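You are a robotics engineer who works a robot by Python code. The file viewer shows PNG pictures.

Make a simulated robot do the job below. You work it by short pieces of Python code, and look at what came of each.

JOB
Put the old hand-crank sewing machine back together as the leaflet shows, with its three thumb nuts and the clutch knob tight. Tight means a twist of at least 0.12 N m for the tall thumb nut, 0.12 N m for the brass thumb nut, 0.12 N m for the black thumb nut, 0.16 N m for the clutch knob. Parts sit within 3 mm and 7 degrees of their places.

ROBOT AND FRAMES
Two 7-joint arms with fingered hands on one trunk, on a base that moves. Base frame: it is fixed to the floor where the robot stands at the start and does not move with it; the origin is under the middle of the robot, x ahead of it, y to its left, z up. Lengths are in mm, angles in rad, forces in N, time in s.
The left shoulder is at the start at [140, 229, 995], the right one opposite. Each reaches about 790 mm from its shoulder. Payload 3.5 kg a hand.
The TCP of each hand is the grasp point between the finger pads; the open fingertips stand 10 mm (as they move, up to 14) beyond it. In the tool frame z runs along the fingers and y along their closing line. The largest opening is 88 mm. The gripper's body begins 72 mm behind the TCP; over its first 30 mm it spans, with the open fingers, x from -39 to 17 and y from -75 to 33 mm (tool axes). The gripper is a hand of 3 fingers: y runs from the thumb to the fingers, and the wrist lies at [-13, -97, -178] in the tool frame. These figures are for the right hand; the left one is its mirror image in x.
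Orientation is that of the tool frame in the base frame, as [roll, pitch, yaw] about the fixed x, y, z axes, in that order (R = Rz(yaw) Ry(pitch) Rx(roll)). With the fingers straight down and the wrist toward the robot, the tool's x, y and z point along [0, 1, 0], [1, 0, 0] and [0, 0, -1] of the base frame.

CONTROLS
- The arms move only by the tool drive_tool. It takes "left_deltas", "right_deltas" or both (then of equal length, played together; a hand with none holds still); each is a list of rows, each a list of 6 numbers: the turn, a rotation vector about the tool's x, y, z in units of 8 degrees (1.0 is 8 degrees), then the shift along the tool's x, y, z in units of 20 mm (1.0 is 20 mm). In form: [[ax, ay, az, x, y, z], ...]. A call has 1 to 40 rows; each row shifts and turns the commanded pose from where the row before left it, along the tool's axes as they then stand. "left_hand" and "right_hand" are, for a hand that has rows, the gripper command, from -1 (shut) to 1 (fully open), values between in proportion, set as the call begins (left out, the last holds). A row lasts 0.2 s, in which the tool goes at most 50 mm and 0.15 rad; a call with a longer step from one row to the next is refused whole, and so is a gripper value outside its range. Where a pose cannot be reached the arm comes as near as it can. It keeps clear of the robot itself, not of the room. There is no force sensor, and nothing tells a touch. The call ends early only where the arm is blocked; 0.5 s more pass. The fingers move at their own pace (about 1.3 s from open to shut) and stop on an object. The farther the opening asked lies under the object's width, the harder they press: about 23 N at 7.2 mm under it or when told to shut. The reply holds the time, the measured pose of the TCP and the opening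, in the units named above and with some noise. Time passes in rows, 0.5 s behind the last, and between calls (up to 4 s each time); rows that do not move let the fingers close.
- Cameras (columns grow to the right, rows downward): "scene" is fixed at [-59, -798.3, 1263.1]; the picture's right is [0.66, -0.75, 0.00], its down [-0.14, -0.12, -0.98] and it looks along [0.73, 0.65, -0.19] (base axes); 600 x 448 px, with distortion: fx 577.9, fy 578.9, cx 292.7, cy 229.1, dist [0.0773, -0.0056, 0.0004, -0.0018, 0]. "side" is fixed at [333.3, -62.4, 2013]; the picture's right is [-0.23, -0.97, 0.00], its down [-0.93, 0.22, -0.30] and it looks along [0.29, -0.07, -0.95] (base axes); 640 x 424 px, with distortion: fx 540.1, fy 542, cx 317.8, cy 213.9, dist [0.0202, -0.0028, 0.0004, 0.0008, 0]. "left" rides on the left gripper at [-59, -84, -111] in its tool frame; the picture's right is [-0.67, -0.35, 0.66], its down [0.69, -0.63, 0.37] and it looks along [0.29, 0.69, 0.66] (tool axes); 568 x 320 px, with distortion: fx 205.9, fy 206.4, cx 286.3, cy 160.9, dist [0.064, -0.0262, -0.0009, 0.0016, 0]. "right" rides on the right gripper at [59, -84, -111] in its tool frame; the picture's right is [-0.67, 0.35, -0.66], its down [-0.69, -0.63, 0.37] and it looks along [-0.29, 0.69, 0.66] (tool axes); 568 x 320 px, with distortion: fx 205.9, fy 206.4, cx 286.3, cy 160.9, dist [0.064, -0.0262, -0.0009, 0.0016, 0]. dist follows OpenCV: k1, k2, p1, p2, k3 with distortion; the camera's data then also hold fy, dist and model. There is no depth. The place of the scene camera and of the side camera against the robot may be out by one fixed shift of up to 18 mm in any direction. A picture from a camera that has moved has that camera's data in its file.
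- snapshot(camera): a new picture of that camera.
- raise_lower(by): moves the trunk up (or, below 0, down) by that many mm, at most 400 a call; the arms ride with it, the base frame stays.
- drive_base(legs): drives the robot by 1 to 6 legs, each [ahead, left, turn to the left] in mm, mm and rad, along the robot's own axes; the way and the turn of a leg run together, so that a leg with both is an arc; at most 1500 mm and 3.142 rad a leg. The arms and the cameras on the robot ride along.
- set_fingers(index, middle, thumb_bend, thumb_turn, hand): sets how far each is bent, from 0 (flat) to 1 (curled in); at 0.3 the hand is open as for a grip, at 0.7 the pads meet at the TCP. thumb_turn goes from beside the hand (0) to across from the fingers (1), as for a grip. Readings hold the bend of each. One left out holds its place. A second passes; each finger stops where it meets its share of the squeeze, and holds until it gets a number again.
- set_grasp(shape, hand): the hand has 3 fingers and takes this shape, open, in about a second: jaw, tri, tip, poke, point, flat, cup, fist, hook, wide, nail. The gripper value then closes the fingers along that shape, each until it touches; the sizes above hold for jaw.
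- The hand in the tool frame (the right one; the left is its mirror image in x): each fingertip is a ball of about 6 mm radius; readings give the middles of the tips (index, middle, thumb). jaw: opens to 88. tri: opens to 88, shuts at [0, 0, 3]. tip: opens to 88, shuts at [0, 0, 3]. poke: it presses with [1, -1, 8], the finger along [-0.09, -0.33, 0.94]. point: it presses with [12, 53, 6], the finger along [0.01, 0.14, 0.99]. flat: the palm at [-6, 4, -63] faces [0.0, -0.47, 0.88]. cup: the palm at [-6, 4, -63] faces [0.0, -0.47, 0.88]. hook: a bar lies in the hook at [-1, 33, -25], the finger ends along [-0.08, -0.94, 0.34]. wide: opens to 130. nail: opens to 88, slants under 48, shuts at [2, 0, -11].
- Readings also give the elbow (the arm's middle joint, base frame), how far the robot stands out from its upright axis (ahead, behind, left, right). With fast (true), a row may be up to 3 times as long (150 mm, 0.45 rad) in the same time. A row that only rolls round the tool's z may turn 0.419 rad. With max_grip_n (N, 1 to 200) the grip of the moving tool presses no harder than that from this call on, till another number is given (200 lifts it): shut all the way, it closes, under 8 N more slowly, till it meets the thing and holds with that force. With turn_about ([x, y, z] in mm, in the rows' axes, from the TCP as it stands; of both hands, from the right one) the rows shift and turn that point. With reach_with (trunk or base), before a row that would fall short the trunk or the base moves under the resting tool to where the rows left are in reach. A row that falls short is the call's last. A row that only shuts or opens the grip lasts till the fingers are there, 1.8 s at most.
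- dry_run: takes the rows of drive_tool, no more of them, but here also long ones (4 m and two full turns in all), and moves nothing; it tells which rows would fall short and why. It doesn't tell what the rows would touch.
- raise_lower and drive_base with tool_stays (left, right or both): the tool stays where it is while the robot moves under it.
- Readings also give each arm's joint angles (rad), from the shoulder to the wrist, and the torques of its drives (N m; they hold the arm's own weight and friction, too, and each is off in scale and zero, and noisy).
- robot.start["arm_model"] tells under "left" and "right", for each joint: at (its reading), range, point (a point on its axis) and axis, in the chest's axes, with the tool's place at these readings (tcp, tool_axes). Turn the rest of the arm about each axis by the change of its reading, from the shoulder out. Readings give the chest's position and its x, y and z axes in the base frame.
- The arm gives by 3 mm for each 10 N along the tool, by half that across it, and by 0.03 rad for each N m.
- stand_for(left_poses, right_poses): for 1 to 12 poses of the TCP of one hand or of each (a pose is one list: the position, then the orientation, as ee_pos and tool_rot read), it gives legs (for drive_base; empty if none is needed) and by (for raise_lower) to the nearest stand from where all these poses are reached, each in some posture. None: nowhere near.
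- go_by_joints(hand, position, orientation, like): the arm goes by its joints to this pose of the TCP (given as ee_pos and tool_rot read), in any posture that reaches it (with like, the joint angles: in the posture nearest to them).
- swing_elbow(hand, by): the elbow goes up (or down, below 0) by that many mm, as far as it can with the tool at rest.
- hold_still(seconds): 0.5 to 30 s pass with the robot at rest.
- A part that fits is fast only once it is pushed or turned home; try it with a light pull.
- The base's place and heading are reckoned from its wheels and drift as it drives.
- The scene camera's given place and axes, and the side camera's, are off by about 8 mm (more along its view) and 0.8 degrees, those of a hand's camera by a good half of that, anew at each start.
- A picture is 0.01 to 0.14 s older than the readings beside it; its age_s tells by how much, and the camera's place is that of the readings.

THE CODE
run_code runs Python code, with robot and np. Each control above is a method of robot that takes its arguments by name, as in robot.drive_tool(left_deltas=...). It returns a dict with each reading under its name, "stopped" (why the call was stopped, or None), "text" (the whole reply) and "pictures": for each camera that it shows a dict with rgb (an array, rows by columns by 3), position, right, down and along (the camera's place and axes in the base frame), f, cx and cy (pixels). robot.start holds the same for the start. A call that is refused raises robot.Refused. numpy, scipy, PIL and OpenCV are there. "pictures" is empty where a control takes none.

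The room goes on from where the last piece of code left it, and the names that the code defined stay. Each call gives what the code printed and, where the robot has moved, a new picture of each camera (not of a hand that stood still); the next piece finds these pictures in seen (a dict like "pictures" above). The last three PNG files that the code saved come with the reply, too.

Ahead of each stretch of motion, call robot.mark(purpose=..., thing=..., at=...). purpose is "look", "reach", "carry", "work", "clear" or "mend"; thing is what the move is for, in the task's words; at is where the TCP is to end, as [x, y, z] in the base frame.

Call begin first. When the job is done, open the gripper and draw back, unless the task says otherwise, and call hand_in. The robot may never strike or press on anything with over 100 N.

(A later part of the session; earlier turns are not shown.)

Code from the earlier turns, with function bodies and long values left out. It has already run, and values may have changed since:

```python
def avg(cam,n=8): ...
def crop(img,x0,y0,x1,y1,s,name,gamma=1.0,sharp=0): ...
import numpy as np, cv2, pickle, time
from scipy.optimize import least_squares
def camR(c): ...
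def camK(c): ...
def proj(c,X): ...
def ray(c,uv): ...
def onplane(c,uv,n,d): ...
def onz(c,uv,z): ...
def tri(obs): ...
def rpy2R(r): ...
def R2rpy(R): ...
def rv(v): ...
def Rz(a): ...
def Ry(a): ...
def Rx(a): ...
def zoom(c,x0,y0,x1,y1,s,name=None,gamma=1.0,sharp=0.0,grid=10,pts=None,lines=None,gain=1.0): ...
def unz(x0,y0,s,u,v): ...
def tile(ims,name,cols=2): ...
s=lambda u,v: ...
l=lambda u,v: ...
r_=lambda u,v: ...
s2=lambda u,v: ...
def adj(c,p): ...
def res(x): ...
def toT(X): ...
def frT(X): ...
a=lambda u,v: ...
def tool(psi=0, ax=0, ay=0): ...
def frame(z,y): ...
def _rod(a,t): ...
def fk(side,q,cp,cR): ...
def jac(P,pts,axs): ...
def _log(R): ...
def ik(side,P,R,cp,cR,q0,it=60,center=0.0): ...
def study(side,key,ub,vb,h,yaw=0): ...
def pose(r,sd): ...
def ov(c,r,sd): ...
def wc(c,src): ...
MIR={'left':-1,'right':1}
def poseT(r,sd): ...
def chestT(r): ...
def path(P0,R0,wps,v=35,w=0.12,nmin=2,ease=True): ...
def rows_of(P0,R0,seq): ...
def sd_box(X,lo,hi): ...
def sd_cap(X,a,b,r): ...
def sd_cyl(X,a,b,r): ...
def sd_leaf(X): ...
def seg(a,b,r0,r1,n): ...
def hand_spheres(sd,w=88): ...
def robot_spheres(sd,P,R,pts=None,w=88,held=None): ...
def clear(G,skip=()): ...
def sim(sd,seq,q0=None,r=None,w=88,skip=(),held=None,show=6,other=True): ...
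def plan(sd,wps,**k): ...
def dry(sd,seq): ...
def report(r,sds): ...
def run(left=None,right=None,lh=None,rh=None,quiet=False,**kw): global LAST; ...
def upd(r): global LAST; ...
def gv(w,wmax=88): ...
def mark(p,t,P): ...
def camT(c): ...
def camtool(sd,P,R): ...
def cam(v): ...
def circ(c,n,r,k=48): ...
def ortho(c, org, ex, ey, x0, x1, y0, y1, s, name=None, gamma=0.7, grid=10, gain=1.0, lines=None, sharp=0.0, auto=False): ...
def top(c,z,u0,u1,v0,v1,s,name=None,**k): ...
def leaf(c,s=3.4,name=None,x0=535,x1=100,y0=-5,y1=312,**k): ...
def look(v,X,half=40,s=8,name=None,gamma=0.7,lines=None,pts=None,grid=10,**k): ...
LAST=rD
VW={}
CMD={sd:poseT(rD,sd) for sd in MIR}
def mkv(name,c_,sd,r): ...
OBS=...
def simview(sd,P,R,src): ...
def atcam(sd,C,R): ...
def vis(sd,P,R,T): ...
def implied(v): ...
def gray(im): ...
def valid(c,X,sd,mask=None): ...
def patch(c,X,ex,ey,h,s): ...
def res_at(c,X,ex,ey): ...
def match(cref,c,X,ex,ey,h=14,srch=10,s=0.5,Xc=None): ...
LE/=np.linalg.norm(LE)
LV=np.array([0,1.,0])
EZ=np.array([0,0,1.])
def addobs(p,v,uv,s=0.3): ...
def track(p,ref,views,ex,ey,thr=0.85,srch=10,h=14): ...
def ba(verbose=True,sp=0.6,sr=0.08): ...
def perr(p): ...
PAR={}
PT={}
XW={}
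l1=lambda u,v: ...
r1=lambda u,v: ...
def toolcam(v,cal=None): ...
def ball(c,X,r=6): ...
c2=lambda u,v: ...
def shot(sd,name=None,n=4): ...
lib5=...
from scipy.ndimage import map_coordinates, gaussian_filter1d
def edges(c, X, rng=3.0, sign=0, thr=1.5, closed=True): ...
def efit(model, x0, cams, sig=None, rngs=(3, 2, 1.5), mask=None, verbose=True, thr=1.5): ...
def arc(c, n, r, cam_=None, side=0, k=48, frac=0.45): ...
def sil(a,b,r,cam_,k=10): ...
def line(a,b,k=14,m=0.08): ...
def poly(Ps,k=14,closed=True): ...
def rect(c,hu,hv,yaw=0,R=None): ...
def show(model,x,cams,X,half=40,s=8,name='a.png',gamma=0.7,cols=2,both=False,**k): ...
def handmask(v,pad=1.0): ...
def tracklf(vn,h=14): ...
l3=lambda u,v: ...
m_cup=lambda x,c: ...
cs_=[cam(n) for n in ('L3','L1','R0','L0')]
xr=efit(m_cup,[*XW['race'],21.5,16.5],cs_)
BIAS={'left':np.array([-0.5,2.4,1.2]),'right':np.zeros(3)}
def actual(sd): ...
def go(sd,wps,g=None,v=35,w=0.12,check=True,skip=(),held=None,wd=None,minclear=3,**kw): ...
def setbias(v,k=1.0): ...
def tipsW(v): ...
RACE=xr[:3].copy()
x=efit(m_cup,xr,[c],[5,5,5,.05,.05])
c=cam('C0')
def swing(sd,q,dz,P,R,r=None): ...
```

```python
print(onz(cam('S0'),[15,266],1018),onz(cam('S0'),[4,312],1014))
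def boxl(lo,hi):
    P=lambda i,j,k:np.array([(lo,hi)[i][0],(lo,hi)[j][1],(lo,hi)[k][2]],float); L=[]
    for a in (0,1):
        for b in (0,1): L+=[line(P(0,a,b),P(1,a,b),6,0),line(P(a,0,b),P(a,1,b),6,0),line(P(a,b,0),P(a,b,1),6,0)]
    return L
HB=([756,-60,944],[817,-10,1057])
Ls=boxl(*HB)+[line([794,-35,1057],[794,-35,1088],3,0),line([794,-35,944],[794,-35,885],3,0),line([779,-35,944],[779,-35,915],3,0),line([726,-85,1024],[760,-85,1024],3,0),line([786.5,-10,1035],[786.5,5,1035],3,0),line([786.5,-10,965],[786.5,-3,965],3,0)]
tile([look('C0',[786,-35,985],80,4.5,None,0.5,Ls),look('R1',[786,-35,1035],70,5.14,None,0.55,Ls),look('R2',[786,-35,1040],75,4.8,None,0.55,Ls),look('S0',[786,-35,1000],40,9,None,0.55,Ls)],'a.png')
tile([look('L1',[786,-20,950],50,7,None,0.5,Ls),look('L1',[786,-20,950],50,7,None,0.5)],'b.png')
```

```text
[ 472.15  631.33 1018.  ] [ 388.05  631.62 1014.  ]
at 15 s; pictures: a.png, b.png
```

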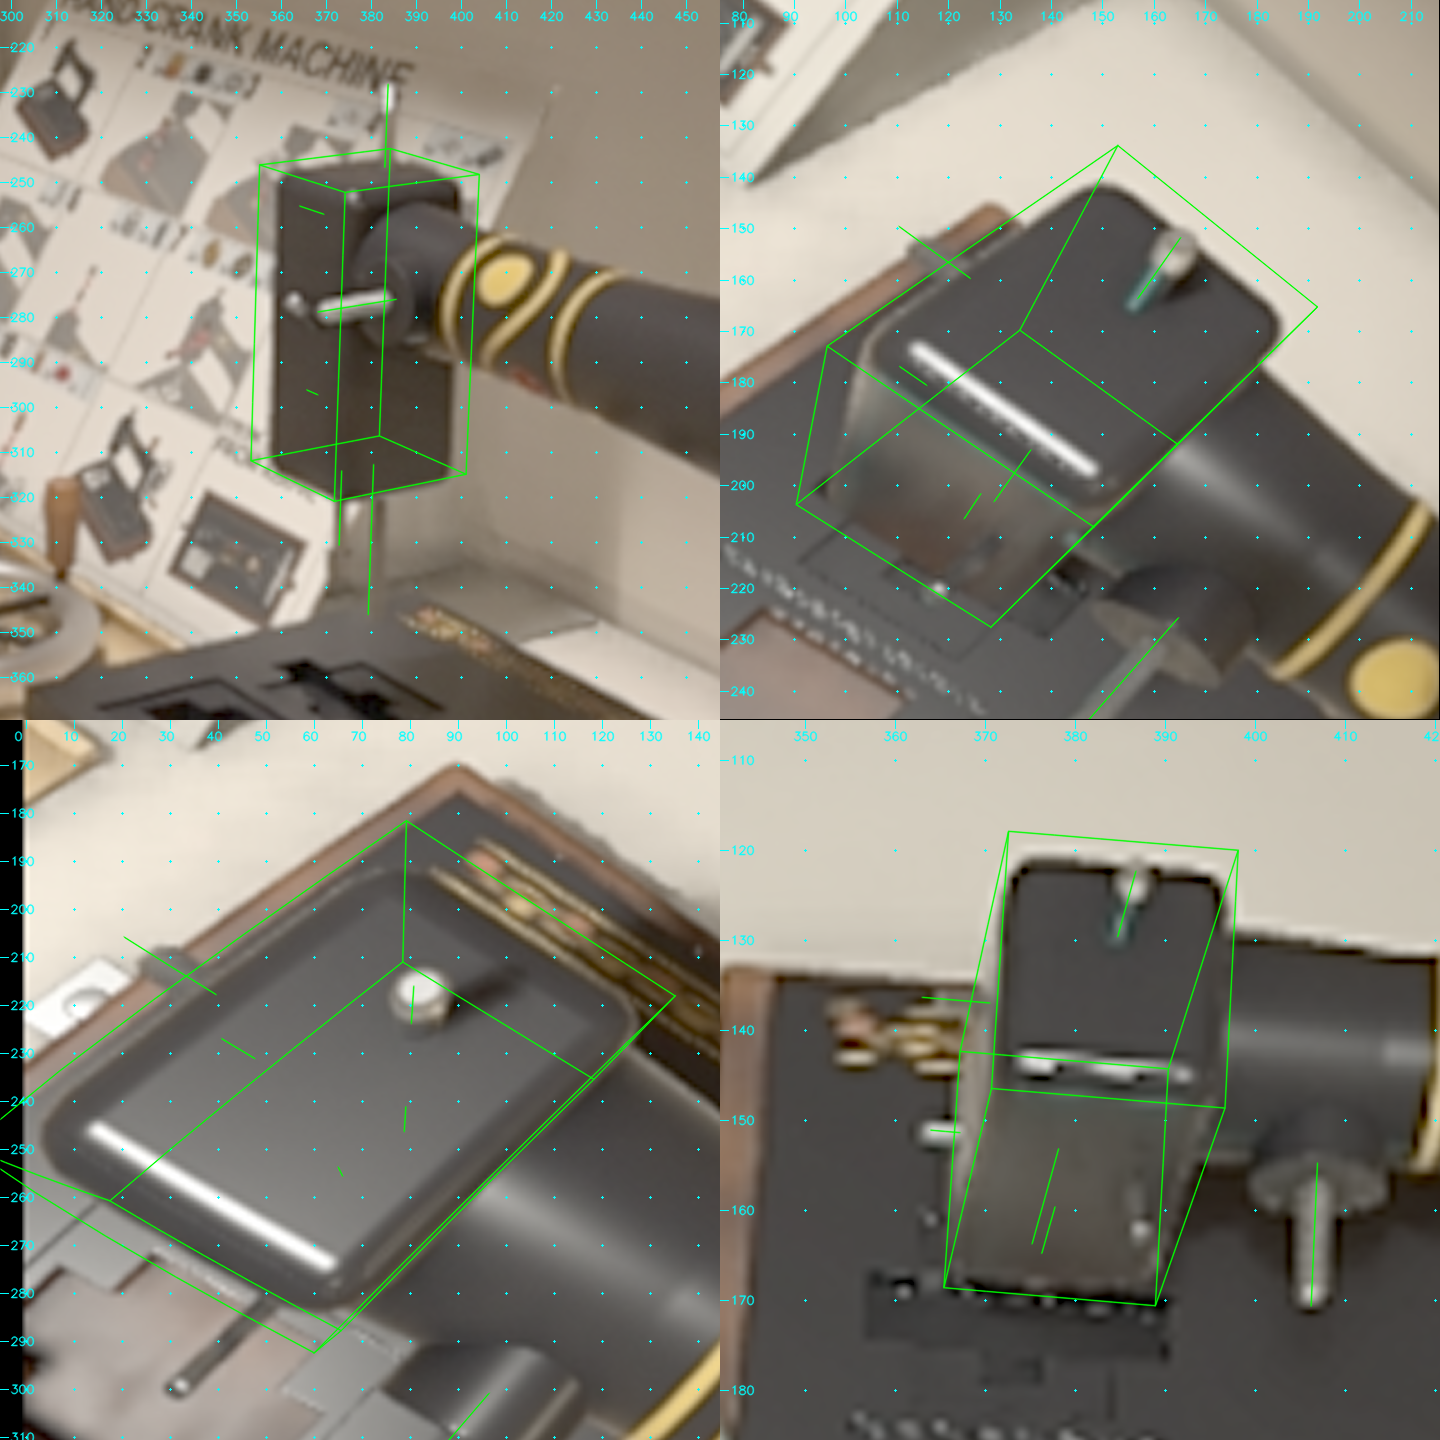

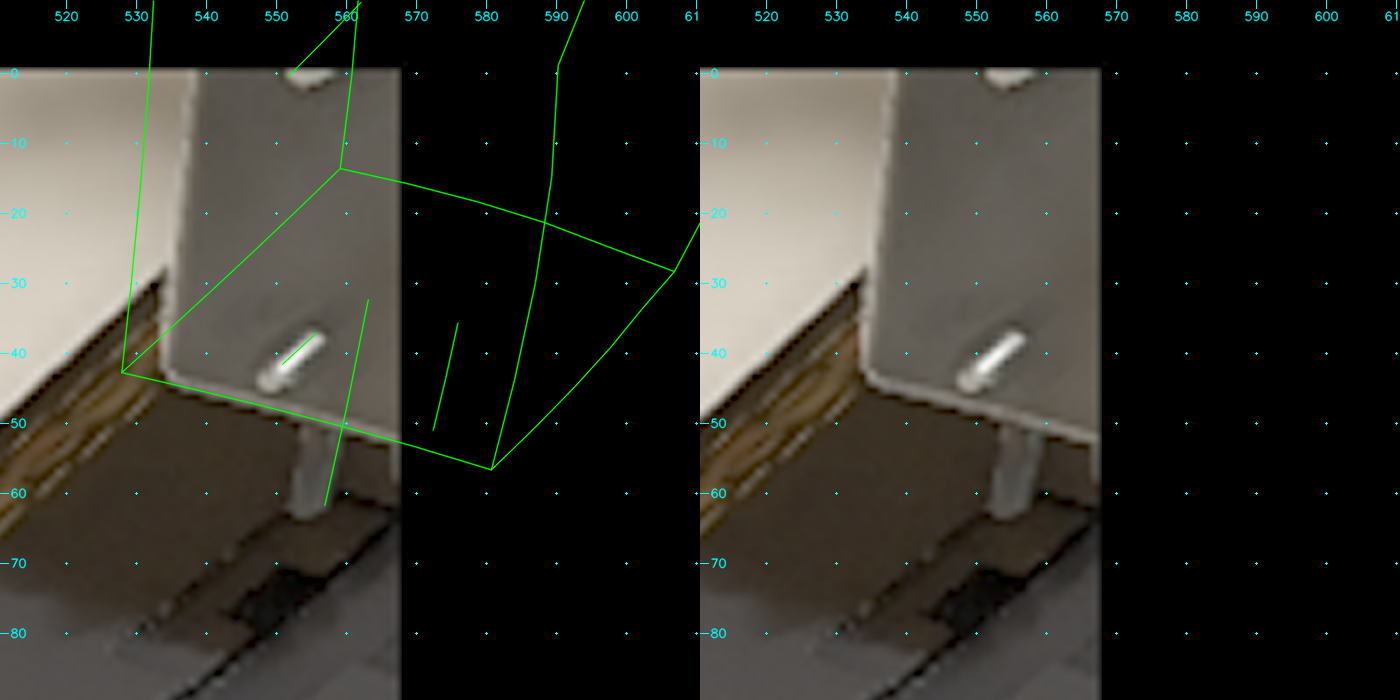

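```python
for vn,uv in dict(S0=[387.3,162],C0=[363,276.5],R1=[117.5,220.6],R2=[32.3,298.9]).items(): addobs('guide',vn,uv,0.8)
addobs('topstud','R2',[81.5,216.5],0.8)
ba(False); perr('guide'); perr('topstud'); G_=XW['guide']
OBS['handle']=lambda X:np.minimum(sd_cap(X,[380,632,1015],[485,632,1019],13),sd_cap(X,[485,632,1019],[485,690,1019],18))
OBS['head']=lambda X:sd_box(X,[757,-60,945],[815,-11,1056])
OBS['guide']=lambda X,G_=G_:sd_cap(X,G_,[758,G_[1],G_[2]],3)
OBS['bars']=lambda X:np.minimum(sd_cap(X,[795,-35,945],[795,-35,887],4),sd_cap(X,[779,-35,945],[779,-35,915],3.5))
OBS['tens']=lambda X:np.minimum(sd_cap(X,[770,-85.5,1024],[728,-85.5,1024],3.5),sd_cyl(X,[757,-85.5,1024],[787,-85.5,1024],15))
OBS['fstud']=lambda X:np.minimum(sd_cap(X,[786,-11,1035],[786,1,1035],3),sd_cap(X,[786,-11,965],[786,-2,965],3))
OBS['marm']=lambda X:sd_cap(X,[786,-62,1024],[786,-280,1024],28)
OBS['topstud']=lambda X:sd_cap(X,[794,-35,1050],[794,-35,1085],4)
def at_tips(P,R,z=2.7,y=-0.5,x=0): return np.array(P,float)-R@np.array([x,y,z]),R
Rg=tool(-42,0,15); Rw=tool(-90,0,15)
G1=at_tips([RACE[0],RACE[1],792],Rg)
s_=plan('left',[(G1[0]+[0,0,42],tool(-30,0,12)),G1]); q,_,_=sim('left',s_,skip=('table',),show=3)
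s_=path(*s_[-1],[(G1[0]+[0,-10,70],Rg),([700,130,915],tool(-80,0,15)),([722,-35,885],Rw),([726,-35,845],Rw)]); q,_,Q=sim('left',s_,q,skip=('table','bed'),show=5,w=44); print(Q)
```

```text
guide [ 743.3  -48.3 1016.3] +- [0.9 0.8 1.6] {'S0': [0.1, 0.5], 'C0': [-0.6, 0.1], 'R1': [0.4, -0.3], 'R2': [-0.1, -0.0]}
topstud [ 794.   -35.3 1087.4] +- [0.8 0.7 1.1] {'S0': [0.2, -0.1], 'C0': [-0.2, 0.2], 'R1': [0.2, -0.1], 'R2': [-0.2, -0.1]}
left 9 rows ikerr 0.1 q [ 0.42  1.64 -1.18  1.93  0.17 -0.14  0.89] elbow [ 408.  574. 1188.] | upper/chest 19@0, elbow/wallL 36@7, fore/handle 41@8
left 19 rows ikerr 0.1 q [ 1.37  0.54 -1.6   1.72  1.13 -0.66  0.27] elbow [ 654.  326. 1127.] | tips/plinth 2@18, fingers/plinth 8@18, upper/chest 14@16, palm/head 15@17, flange/head 20@18
[[ 0.49  1.71 -1.24  1.98  0.22 -0.14  0.88]
 [ 0.7   1.81 -1.4   2.08  0.4  -0.14  0.76]
 [ 0.87  1.85 -1.54  2.12  0.61 -0.14  0.55]
 [ 1.03  1.85 -1.68  2.15  0.87 -0.14  0.26]
 [ 1.11  1.83 -1.71  2.2   1.   -0.19  0.13]
 [ 1.14  1.79 -1.69  2.24  1.01 -0.26  0.15]
 [ 1.17  1.73 -1.65  2.29  0.99 -0.35  0.22]
 [ 1.19  1.64 -1.62  2.32  0.99 -0.45  0.29]
 [ 1.23  1.52 -1.59  2.33  0.99 -0.54  0.35]
 [ 1.27  1.4  -1.57  2.32  1.02 -0.62  0.39]
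 [ 1.31  1.27 -1.56  2.29  1.05 -0.68  0.41]
 [ 1.36  1.16 -1.57  2.24  1.09 -0.7   0.39]
 [ 1.38  1.03 -1.56  2.18  1.1  -0.75  0.43]
 [ 1.41  0.88 -1.55  2.09  1.12 -0.78  0.46]
 [ 1.43  0.74 -1.55  1.98  1.14 -0.79  0.45]
 [ 1.45  0.64 -1.56  1.87  1.17 -0.77  0.4 ]
 [ 1.45  0.59 -1.58  1.8   1.2  -0.72  0.32]
 [ 1.4   0.56 -1.59  1.75  1.15 -0.69  0.29]
 [ 1.37  0.54 -1.6   1.72  1.13 -0.66  0.27]]
at 15 s; pictures: none, as the robot has not moved
```

```python
r=upd(robot.swing_elbow(hand='left',by=-210)); report(r,['left'])
r=go('left',[(G1[0]+[0,0,42],tool(-30,0,12)),(G1[0]+[0,0,13],Rg)],g=gv(52))
if r:
    shot('left','L4'); c=cam('L4'); c['mask']=handmask('L4')
    x=efit(m_cup,xr,[c],[5,5,5,.05,.05]); print(tipsW('L4'))
    look('L4',RACE,70,8,'a.png',0.6,m_cup(x,c)+[ball(c,t) for t in tipsW('L4')])
```

```text
left P [691.1 464.  866.7] err [1.1 2.  1.7] rot [-0.1 -0.  -0.2] w 57.2 q [-0.22  0.99  0.18  2.1   1.12 -1.29  0.8 ] elb [ 313.  528. 1026.] stop None
left 9 rows ikerr 0.1 q [-0.27  1.08  0.01  1.92  1.38 -0.84 -0.43] elbow [ 302.  543. 1047.] | tips/table 12@8, fingers/table 17@8, upper/chest 19@5, fore/handle 32@8
NOTE ["left joints allow a turn about the tool's z of: [4.189, -1.745]"]
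left P [671.4 453.9 807.3] err [-2.2 -1.1  0.9] rot [-0.2  0.   0.3] w 53.3 q [-0.3   1.1   0.01  1.95  1.36 -0.81 -0.4 ] elb [ 302.  546. 1053.] stop None
L4 ee-cmd [-2.2 -1.1  0.9] cam-cmd [-4.2  0.4 -0.5] rot [-0.17  0.03  0.24]
fit [675.11 457.45 793.85  21.99  17.78] +- [0.92 0.21 0.96 0.05 0.05] n 75 med px 0.29
[[694.69 433.7  803.05]
 [666.24 455.09 846.68]
 [646.27 476.33 804.27]]
at 19 s; pictures: scene, left, side, a.png
```

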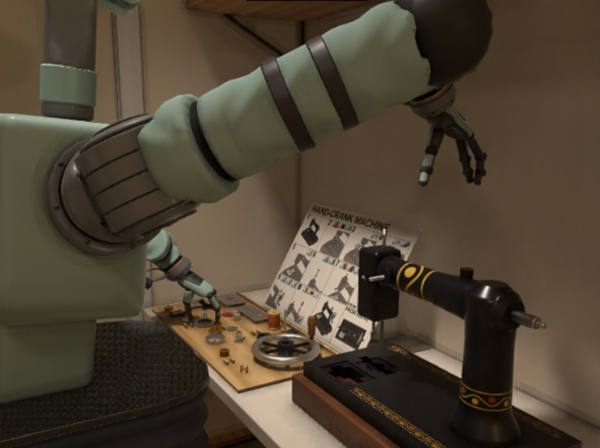

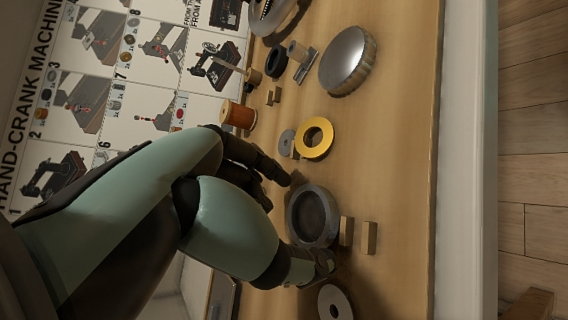

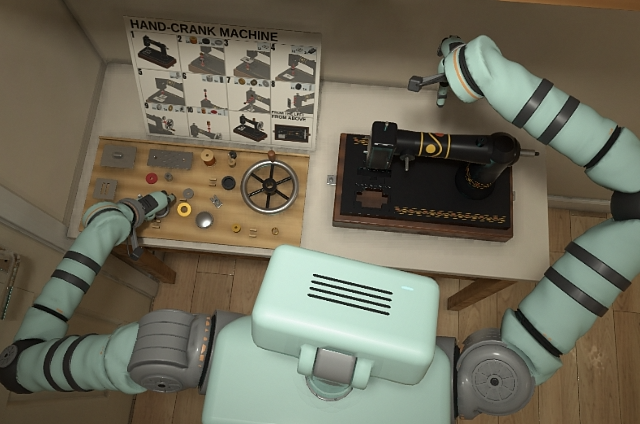

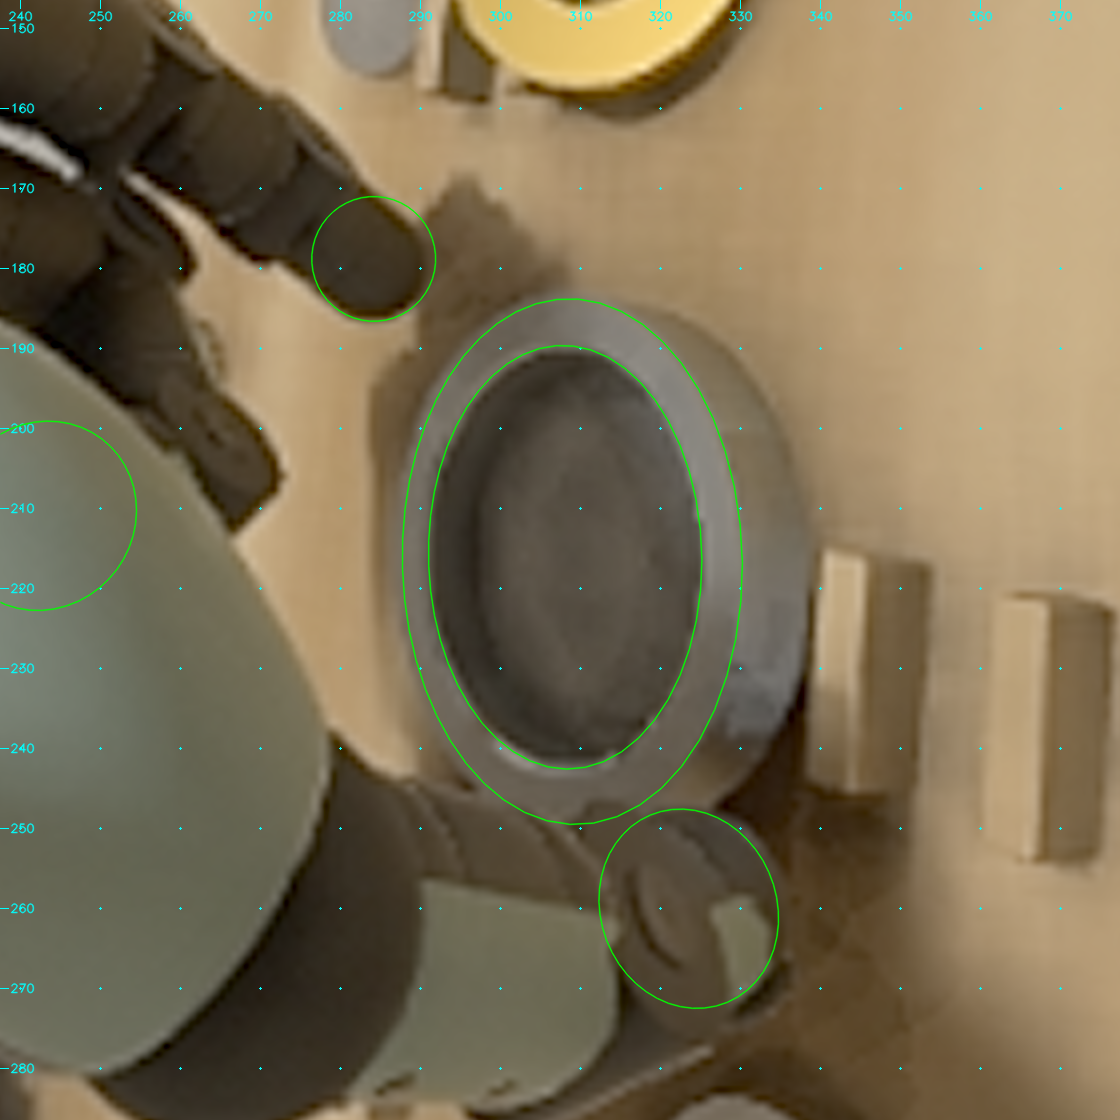

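```python
tracklf('L4')
addobs('spool','L4',[224.5,111],3.0)
def ptfit(name,vn,r,n=EZ,s=0.3,r2=None):
    # centre of a circle of known radius seen in one view -> image observation for the BA
    c=cam(vn); c['mask']=handmask(vn) if VW[vn]['sd'] in MIR else None
    m=lambda x,c:[circ(x[:3],n,r)]+([circ(x[:3],n,r2)] if r2 else [])
    x=efit(m,XW[name],[c],[2,2,2],verbose=False); addobs(name,vn,proj(c,x),s); return x
del PT['spool']['L4']
XW['race']=xr[:3].copy()
for vn in ('L3','L4'): print(ptfit('race',vn,21.98,r2=17.8))
ba(); perr('race')
for n in ('LA','LB','L3','L4'): v=VW[n]; print(n,'ee-mean',v['Pe']-v['P'],'corr',PAR['v_'+n][:3])
cs_=[cam(n) for n in ('L3','L4')]; cs_[1]['mask']=handmask('L4')
m_race=lambda x,c:[circ(x[:3],EZ,x[3]),circ(x[:3],EZ,x[4]),arc([x[0],x[1],x[5]],EZ,x[3],c,1,frac=0.3)]
xr2=efit(m_race,[*XW['race'],22,17.8,785],cs_); print(tipsW('L4')[[0,2]].mean(0))
show(m_race,xr2,cs_,xr2[:3],45,8,'a.png',0.6)
```

```text
L4 leaflet patches 69
[673.02 458.08 794.83]
[674.69 457.41 794.29]
m_left [ 2.19 13.39  4.22  0.31 -0.05  0.06] +- [0.55 0.56 0.76 0.07 0.07 0.09]
m_right [-3.95 -1.69 -3.55 -0.06  0.14 -0.43] +- [0.66 0.7  0.79 0.09 0.08 0.11]
f_side [-18.33   8.25  -0.71  -0.35   0.14  -0.33] +- [1.84 2.08 1.37 0.08 0.09 0.1 ]
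f_scene [-8.16 14.76  0.32 -0.28 -0.42 -0.95] +- [2.03 1.75 1.85 0.07 0.08 0.09]
s_0 [-2.65 -0.4  -0.    0.    0.   -0.1 ] +- [0.93 1.18 0.05 0.   0.   0.09]
s_1 [-1.63  0.41 -0.   -0.    0.   -0.07] +- [0.68 0.93 0.05 0.   0.   0.07]
{'C0': (154, 0.14), 'L0': (100, 0.1), 'L1': (159, 0.09), 'L2': (153, 0.08), 'L3': (43, 0.11), 'L4': (70, 0.1), 'LA': (88, 0.16), 'LB': (71, 0.1), 'R0': (160, 0.12), 'R1': (34, 0.12), 'R2': (26, 0.12), 'S0': (191, 0.13)}
view corr rms [0.27 0.31 0.42 0.03 0.03 0.04]
race [672.5 457.5 795.5] +- [0.8 0.6 1. ] {'L0': [-0.8, 0.1], 'R0': [0.3, 0.2], 'S0': [-0.1, 0.2], 'C0': [0.1, 0.0], 'L3': [-0.1, 0.1], 'L4': [0.0, -0.1]}
LA ee-mean [-0.48 -0.96  0.32] corr [ 0.29 -0.51  0.26]
LB ee-mean [ 0.37 -0.88 -0.62] corr [-0.41  0.57  0.23]
L3 ee-mean [ 1.22 -0.19  0.63] corr [-0.28 -0.39  0.71]
L4 ee-mean [ 1.01 -0.77  0.72] corr [-0.15  0.46 -0.33]
fit [672.58 457.58 795.42  22.05  17.46 787.65] +- [0.17 0.11 0.26 0.1  0.13 0.34] n 215 med px 0.24
[670.33 455.47 803.34]
at 19 s; pictures: a.png
```

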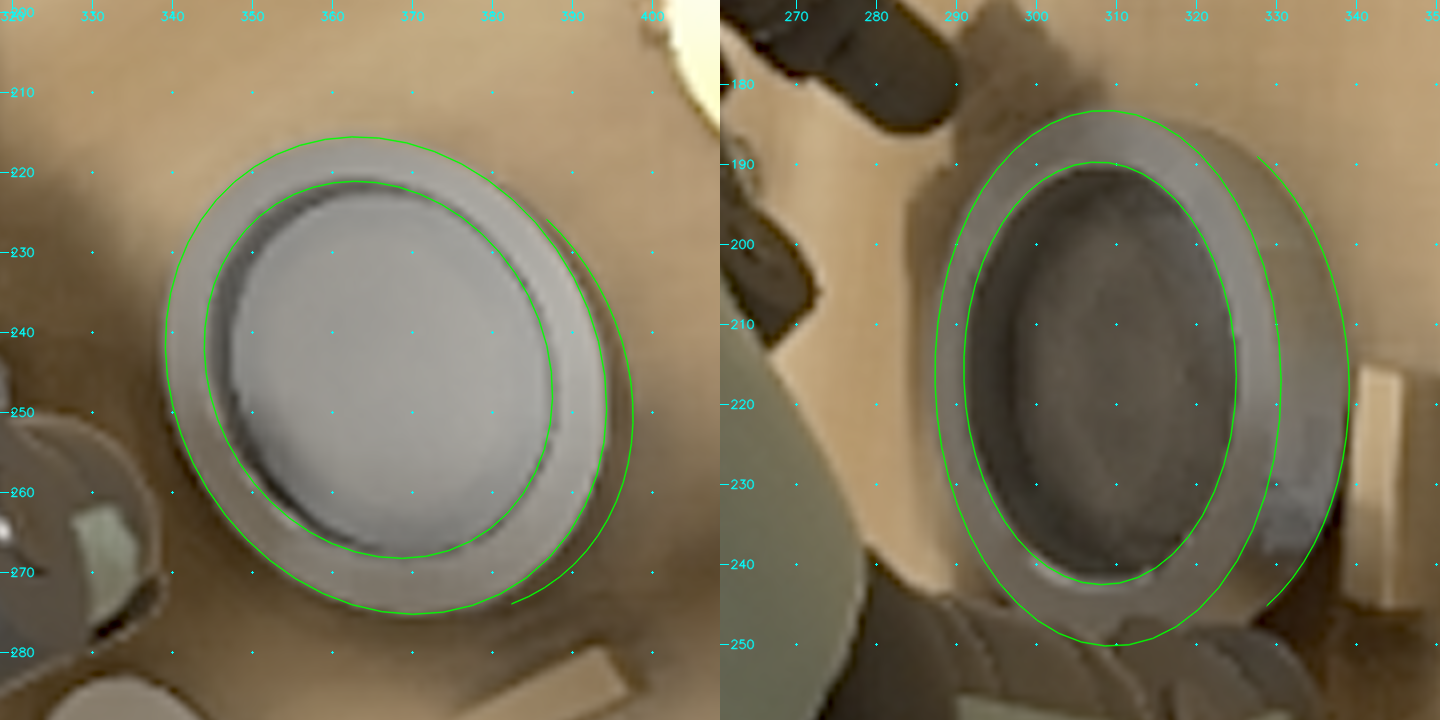

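```python
def nudge(sd,d,n=None,g=None,R=None,**kw):
    P,R0=CMD[sd]; d=np.array(d,float); n=n or max(1,int(np.ceil(np.linalg.norm(d)/8)))
    s_=path(P,R0,[(P+d,R0 if R is None else R)],v=1e3,nmin=n,ease=False)
    return run(**{sd:s_,sd[0]+'h':g},**kw)
def grip(sd,g,n=1,**kw):
    r=run(**{sd:[CMD[sd]]*n,sd[0]+'h':g},**kw); print('tips',r[sd+'_fingertips'],r[sd+'_bend']); return r
d=np.array([xr2[0],xr2[1],792.9])-tipsW('L4')[[0,2]].mean(0); print(d)
r=nudge('left',d,2); print(r['left_joint torques'],r['left_fingertips'])
r=grip('left',-1,max_grip_n=10); print(r['left_joint torques'],r['clock'])
shot('left','L5'); c=cam('L5'); c['mask']=handmask('L5')
x=efit(m_race,xr2,[c],[5,5,5,.05,.05,5]); print(tipsW('L5'))
look('L5',RACE,70,8,'a.png',0.6,m_race(x,c)+[ball(c,t) for t in tipsW('L5')])
```

```text
[  2.25   2.11 -10.44]
NOTE ["left joints allow a turn about the tool's z of: [4.189, -1.745]"]
left P [672.4 457.1 797.7] err [-3.4 -0.   1.7] rot [-0.3  0.1  0.3] w 53.4 q [-0.28  1.08 -0.01  1.92  1.37 -0.8  -0.44] elb [ 303.  542. 1049.] stop None
[2.0, 8.45, 4.49, 1.6, 0.03, 0.12, 0.01] [[-0.4, 32.1, 3.6], [7.9, -3.3, -39.4], [-0.5, -32.4, 2.2]]
NOTE ["left joints allow a turn about the tool's z of: [4.189, -1.745]"]
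left P [672.4 457.  797.8] err [-3.4 -0.1  1.8] rot [-0.2  0.   0.3] w 43.2 q [-0.28  1.08 -0.01  1.92  1.36 -0.8  -0.44] elb [ 303.  542. 1049.] stop None
tips [[-0.2, 25.9, 3.3], [7.9, -3.3, -39.4], [-0.4, -28.2, 3.1]] [0.51, 0.93, 0.48, 1.0]
[1.49, 8.7, 4.23, 1.62, 0.06, 0.06, -0.09] 20.5
L5 ee-cmd [-3.4 -0.1  1.8] cam-cmd [-3.   1.   2.1] rot [-0.15  0.03  0.3 ]
fit [673.02 457.98 794.53  22.04  17.47 786.65] +- [0.84 0.16 0.8  0.05 0.05 1.03] n 85 med px 0.23
[[692.41 440.86 794.73]
 [668.48 457.99 838.04]
 [651.85 476.67 794.8 ]]
at 21 s; pictures: scene, left, side, a.png
```

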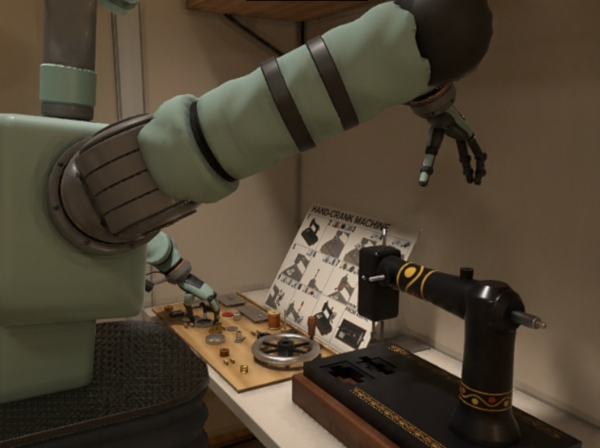

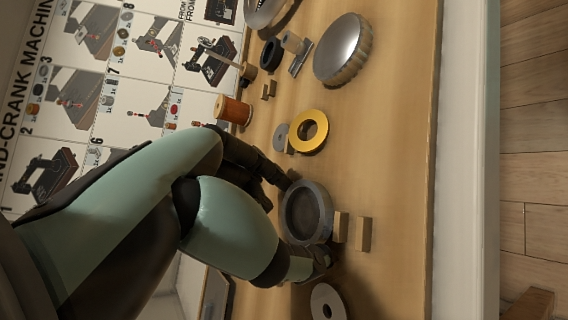

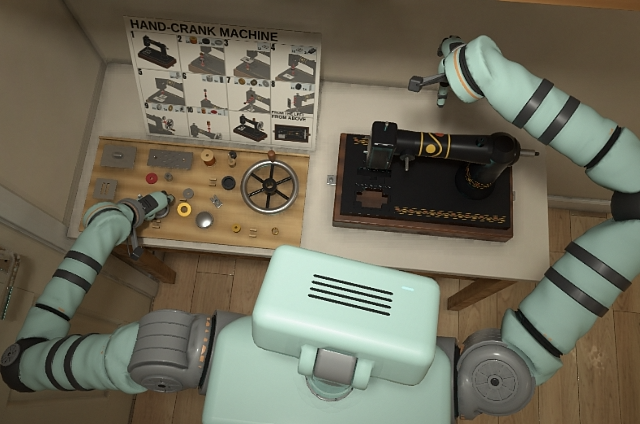

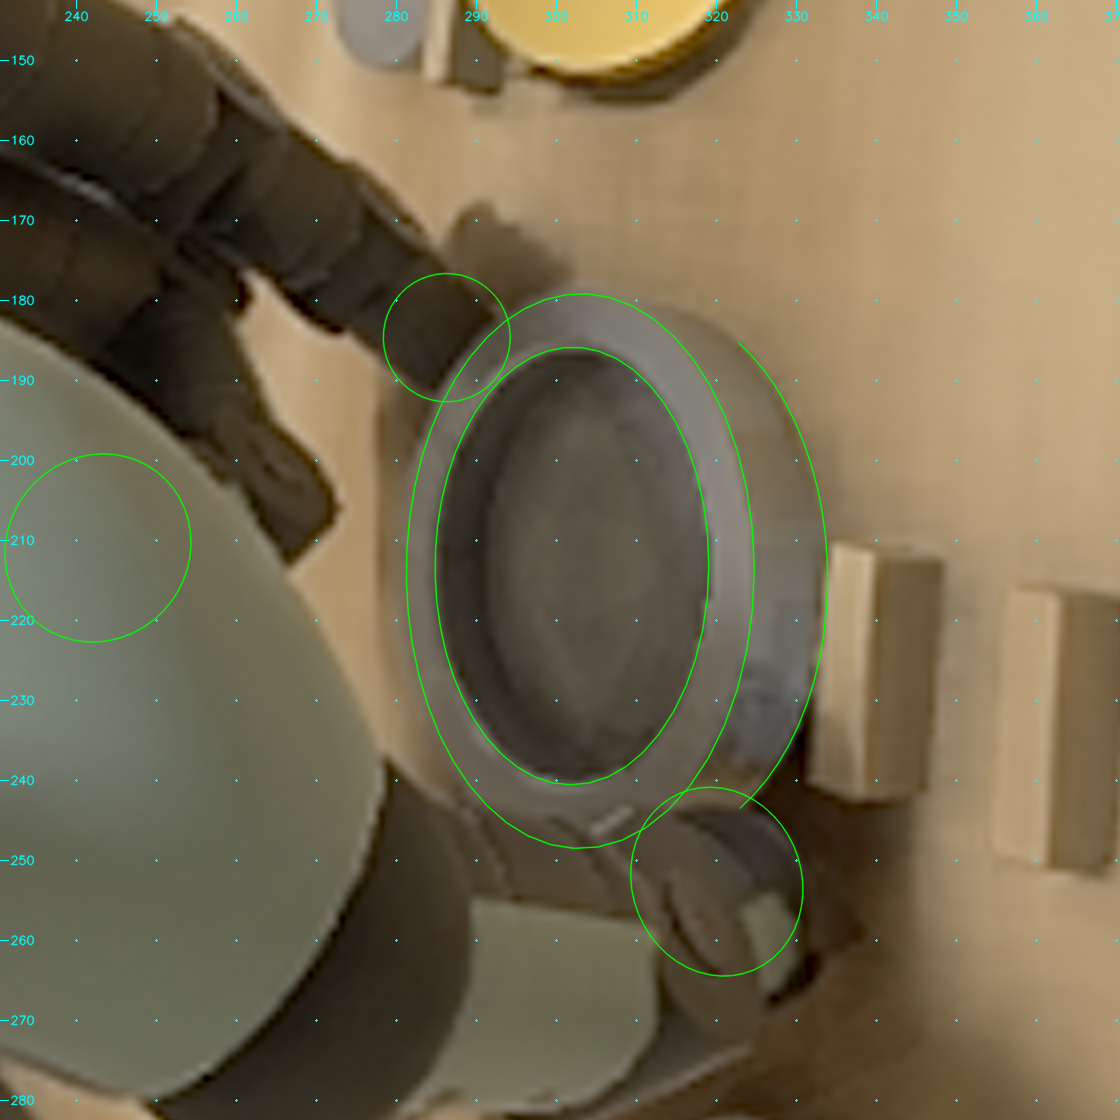

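```python
def intool(v,X): 
    v=VW[v] if isinstance(v,str) else v; R=v.get('dR',np.eye(3))@v['R']; return (np.array(X)-v['P']-v.get('dP',0))@R
def heldfit(vn,model,x0,sig,half=45,name='a.png',gamma=0.6,mask=True,rngs=(3,2,1.5),pad=1.0):
    c=toolcam(vn); c['mask']=handmask(vn,pad) if mask else None
    x=efit(model,x0,[c],sig,rngs); show(model,x,[c],x[:3],half,700/(2*half),name,gamma,both=True); return x
def axis_of(n0,a,b): 
    n0=np.array(n0,float); e1=np.cross(n0,[0,1,0] if abs(n0[1])<0.9 else [1,0,0]); e1/=np.linalg.norm(e1); e2=np.cross(n0,e1); n=n0+np.radians(a)*e1+np.radians(b)*e2; return n/np.linalg.norm(n)
def mk_cup(n0,R,r,h):
    def m(x,c):
        n=axis_of(n0,x[3],x[4]); L=[circ(x[:3],n,R),arc(x[:3]-h*n,n,R,c,1,frac=0.35)]
        return L+([circ(x[:3],n,r)] if r else [])
    return m
n0=VW['L5']['R'].T@EZ; p0=intool('L5',x[:3]); print(p0,n0)
mark('carry','hook race into the bobbin well',[726,-35,845])
r=nudge('left',[0,0,32],4); print(r['left_fingertips']); shot('left','L6')
m_=mk_cup(n0,22.03,17.5,7.9); xh=heldfit('L6',m_,[*p0,0,0],[2,2,2,5,5])
```

```text
[-0.36  0.03  3.43] [ 0.26  0.   -0.97]
NOTE ["left joints allow a turn about the tool's z of: [4.189, -2.094]"]
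left P [674.6 457.3 828.5] err [-1.3  0.2  0.5] rot [-0.3  0.1  0.3] w 37.0 q [-0.31  1.14  0.06  1.98  1.41 -0.84 -0.37] elb [ 298.  551. 1068.] stop None
[[-0.2, 24.5, 4.0], [7.6, -3.5, -46.4], [0.4, -27.8, 3.1]]
L6 ee-cmd [-1.3  0.2  0.5] cam-cmd [-2.3  3.   1.6] rot [-0.17  0.09  0.39]
fit [-0.98 -0.94  3.33 -4.47 -1.35] +- [0.36 0.61 0.94 1.03 1.03] n 77 med px 0.15
at 22 s; pictures: scene, left, side, a.png
```

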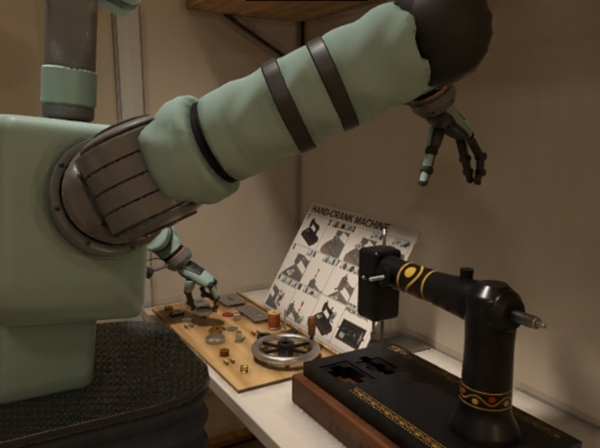

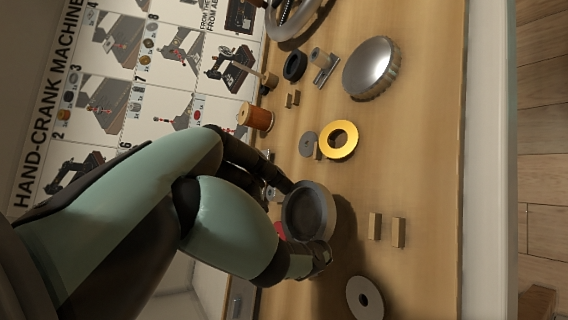

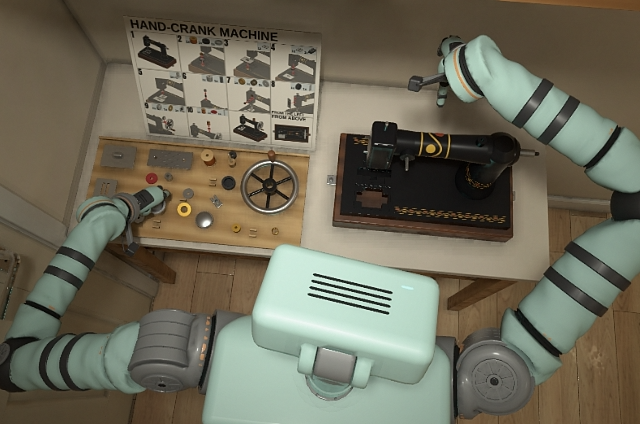

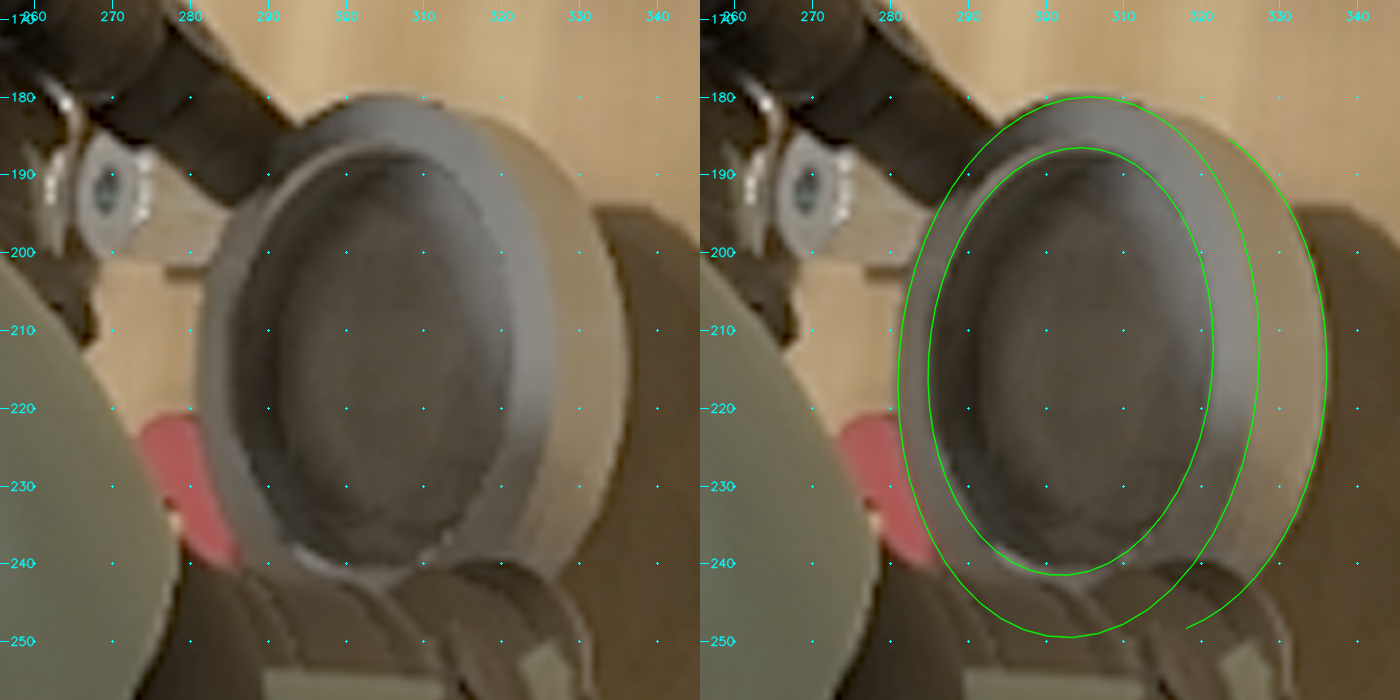

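```python
BIAS['left']=np.array([-2.0,1.2,1.2])
heldR=np.array([[*(xh[:3]+[16*np.cos(a),16*np.sin(a),4]),7] for a in np.linspace(0,6.28,9)[:-1]])
WELL=np.array([725.7,-35.2])
r=go('left',[([680,400,880],tool(-50,0,15)),([705,130,905],tool(-80,0,15)),([WELL[0]-1,WELL[1],880],Rw)],held=heldR,wd=44,v=40)
if r:
    print(r['left_fingertips']); shot('left','L7',6); tracklf('L7')
    xh=heldfit('L7',m_,xh,[2,2,2,5,5])
    zoom(cam('L7'),200,0,568,320,4,'b.png',0.55,0.3,20)
```

```text
left 14 rows ikerr 0.0 q [ 0.85  0.36 -0.88  1.78  1.24 -1.4  -0.  ] elbow [584. 320. 988.] | held/bed 9@13, elbow/handle 11@4, palm/head 13@13, tips/bed 16@13
NOTE ["left joints allow a turn about the tool's z of: [4.189, -1.396]"]
left P [725.9 -38.3 881.3] err [-0.8 -1.9  2.5] rot [ 0.1 -0.2  0.2] w 36.8 q [ 0.85  0.36 -0.87  1.8   1.23 -1.42  0.01] elb [586. 319. 987.] stop None
[[-1.1, 22.6, 3.1], [7.0, -1.6, -48.4], [1.0, -28.0, 2.2]]
L7 ee-cmd [-0.8 -1.9  2.5] cam-cmd [-1.8 -0.3  2.2] rot [-0.09 -0.18  0.12]
L7 leaflet patches 0
fit [-0.83 -1.29  2.61 -5.55 -0.32] +- [0.34 0.63 0.96 1.09 1.47] n 75 med px 0.14
at 25 s; pictures: scene, left, side, a.png, b.png
```

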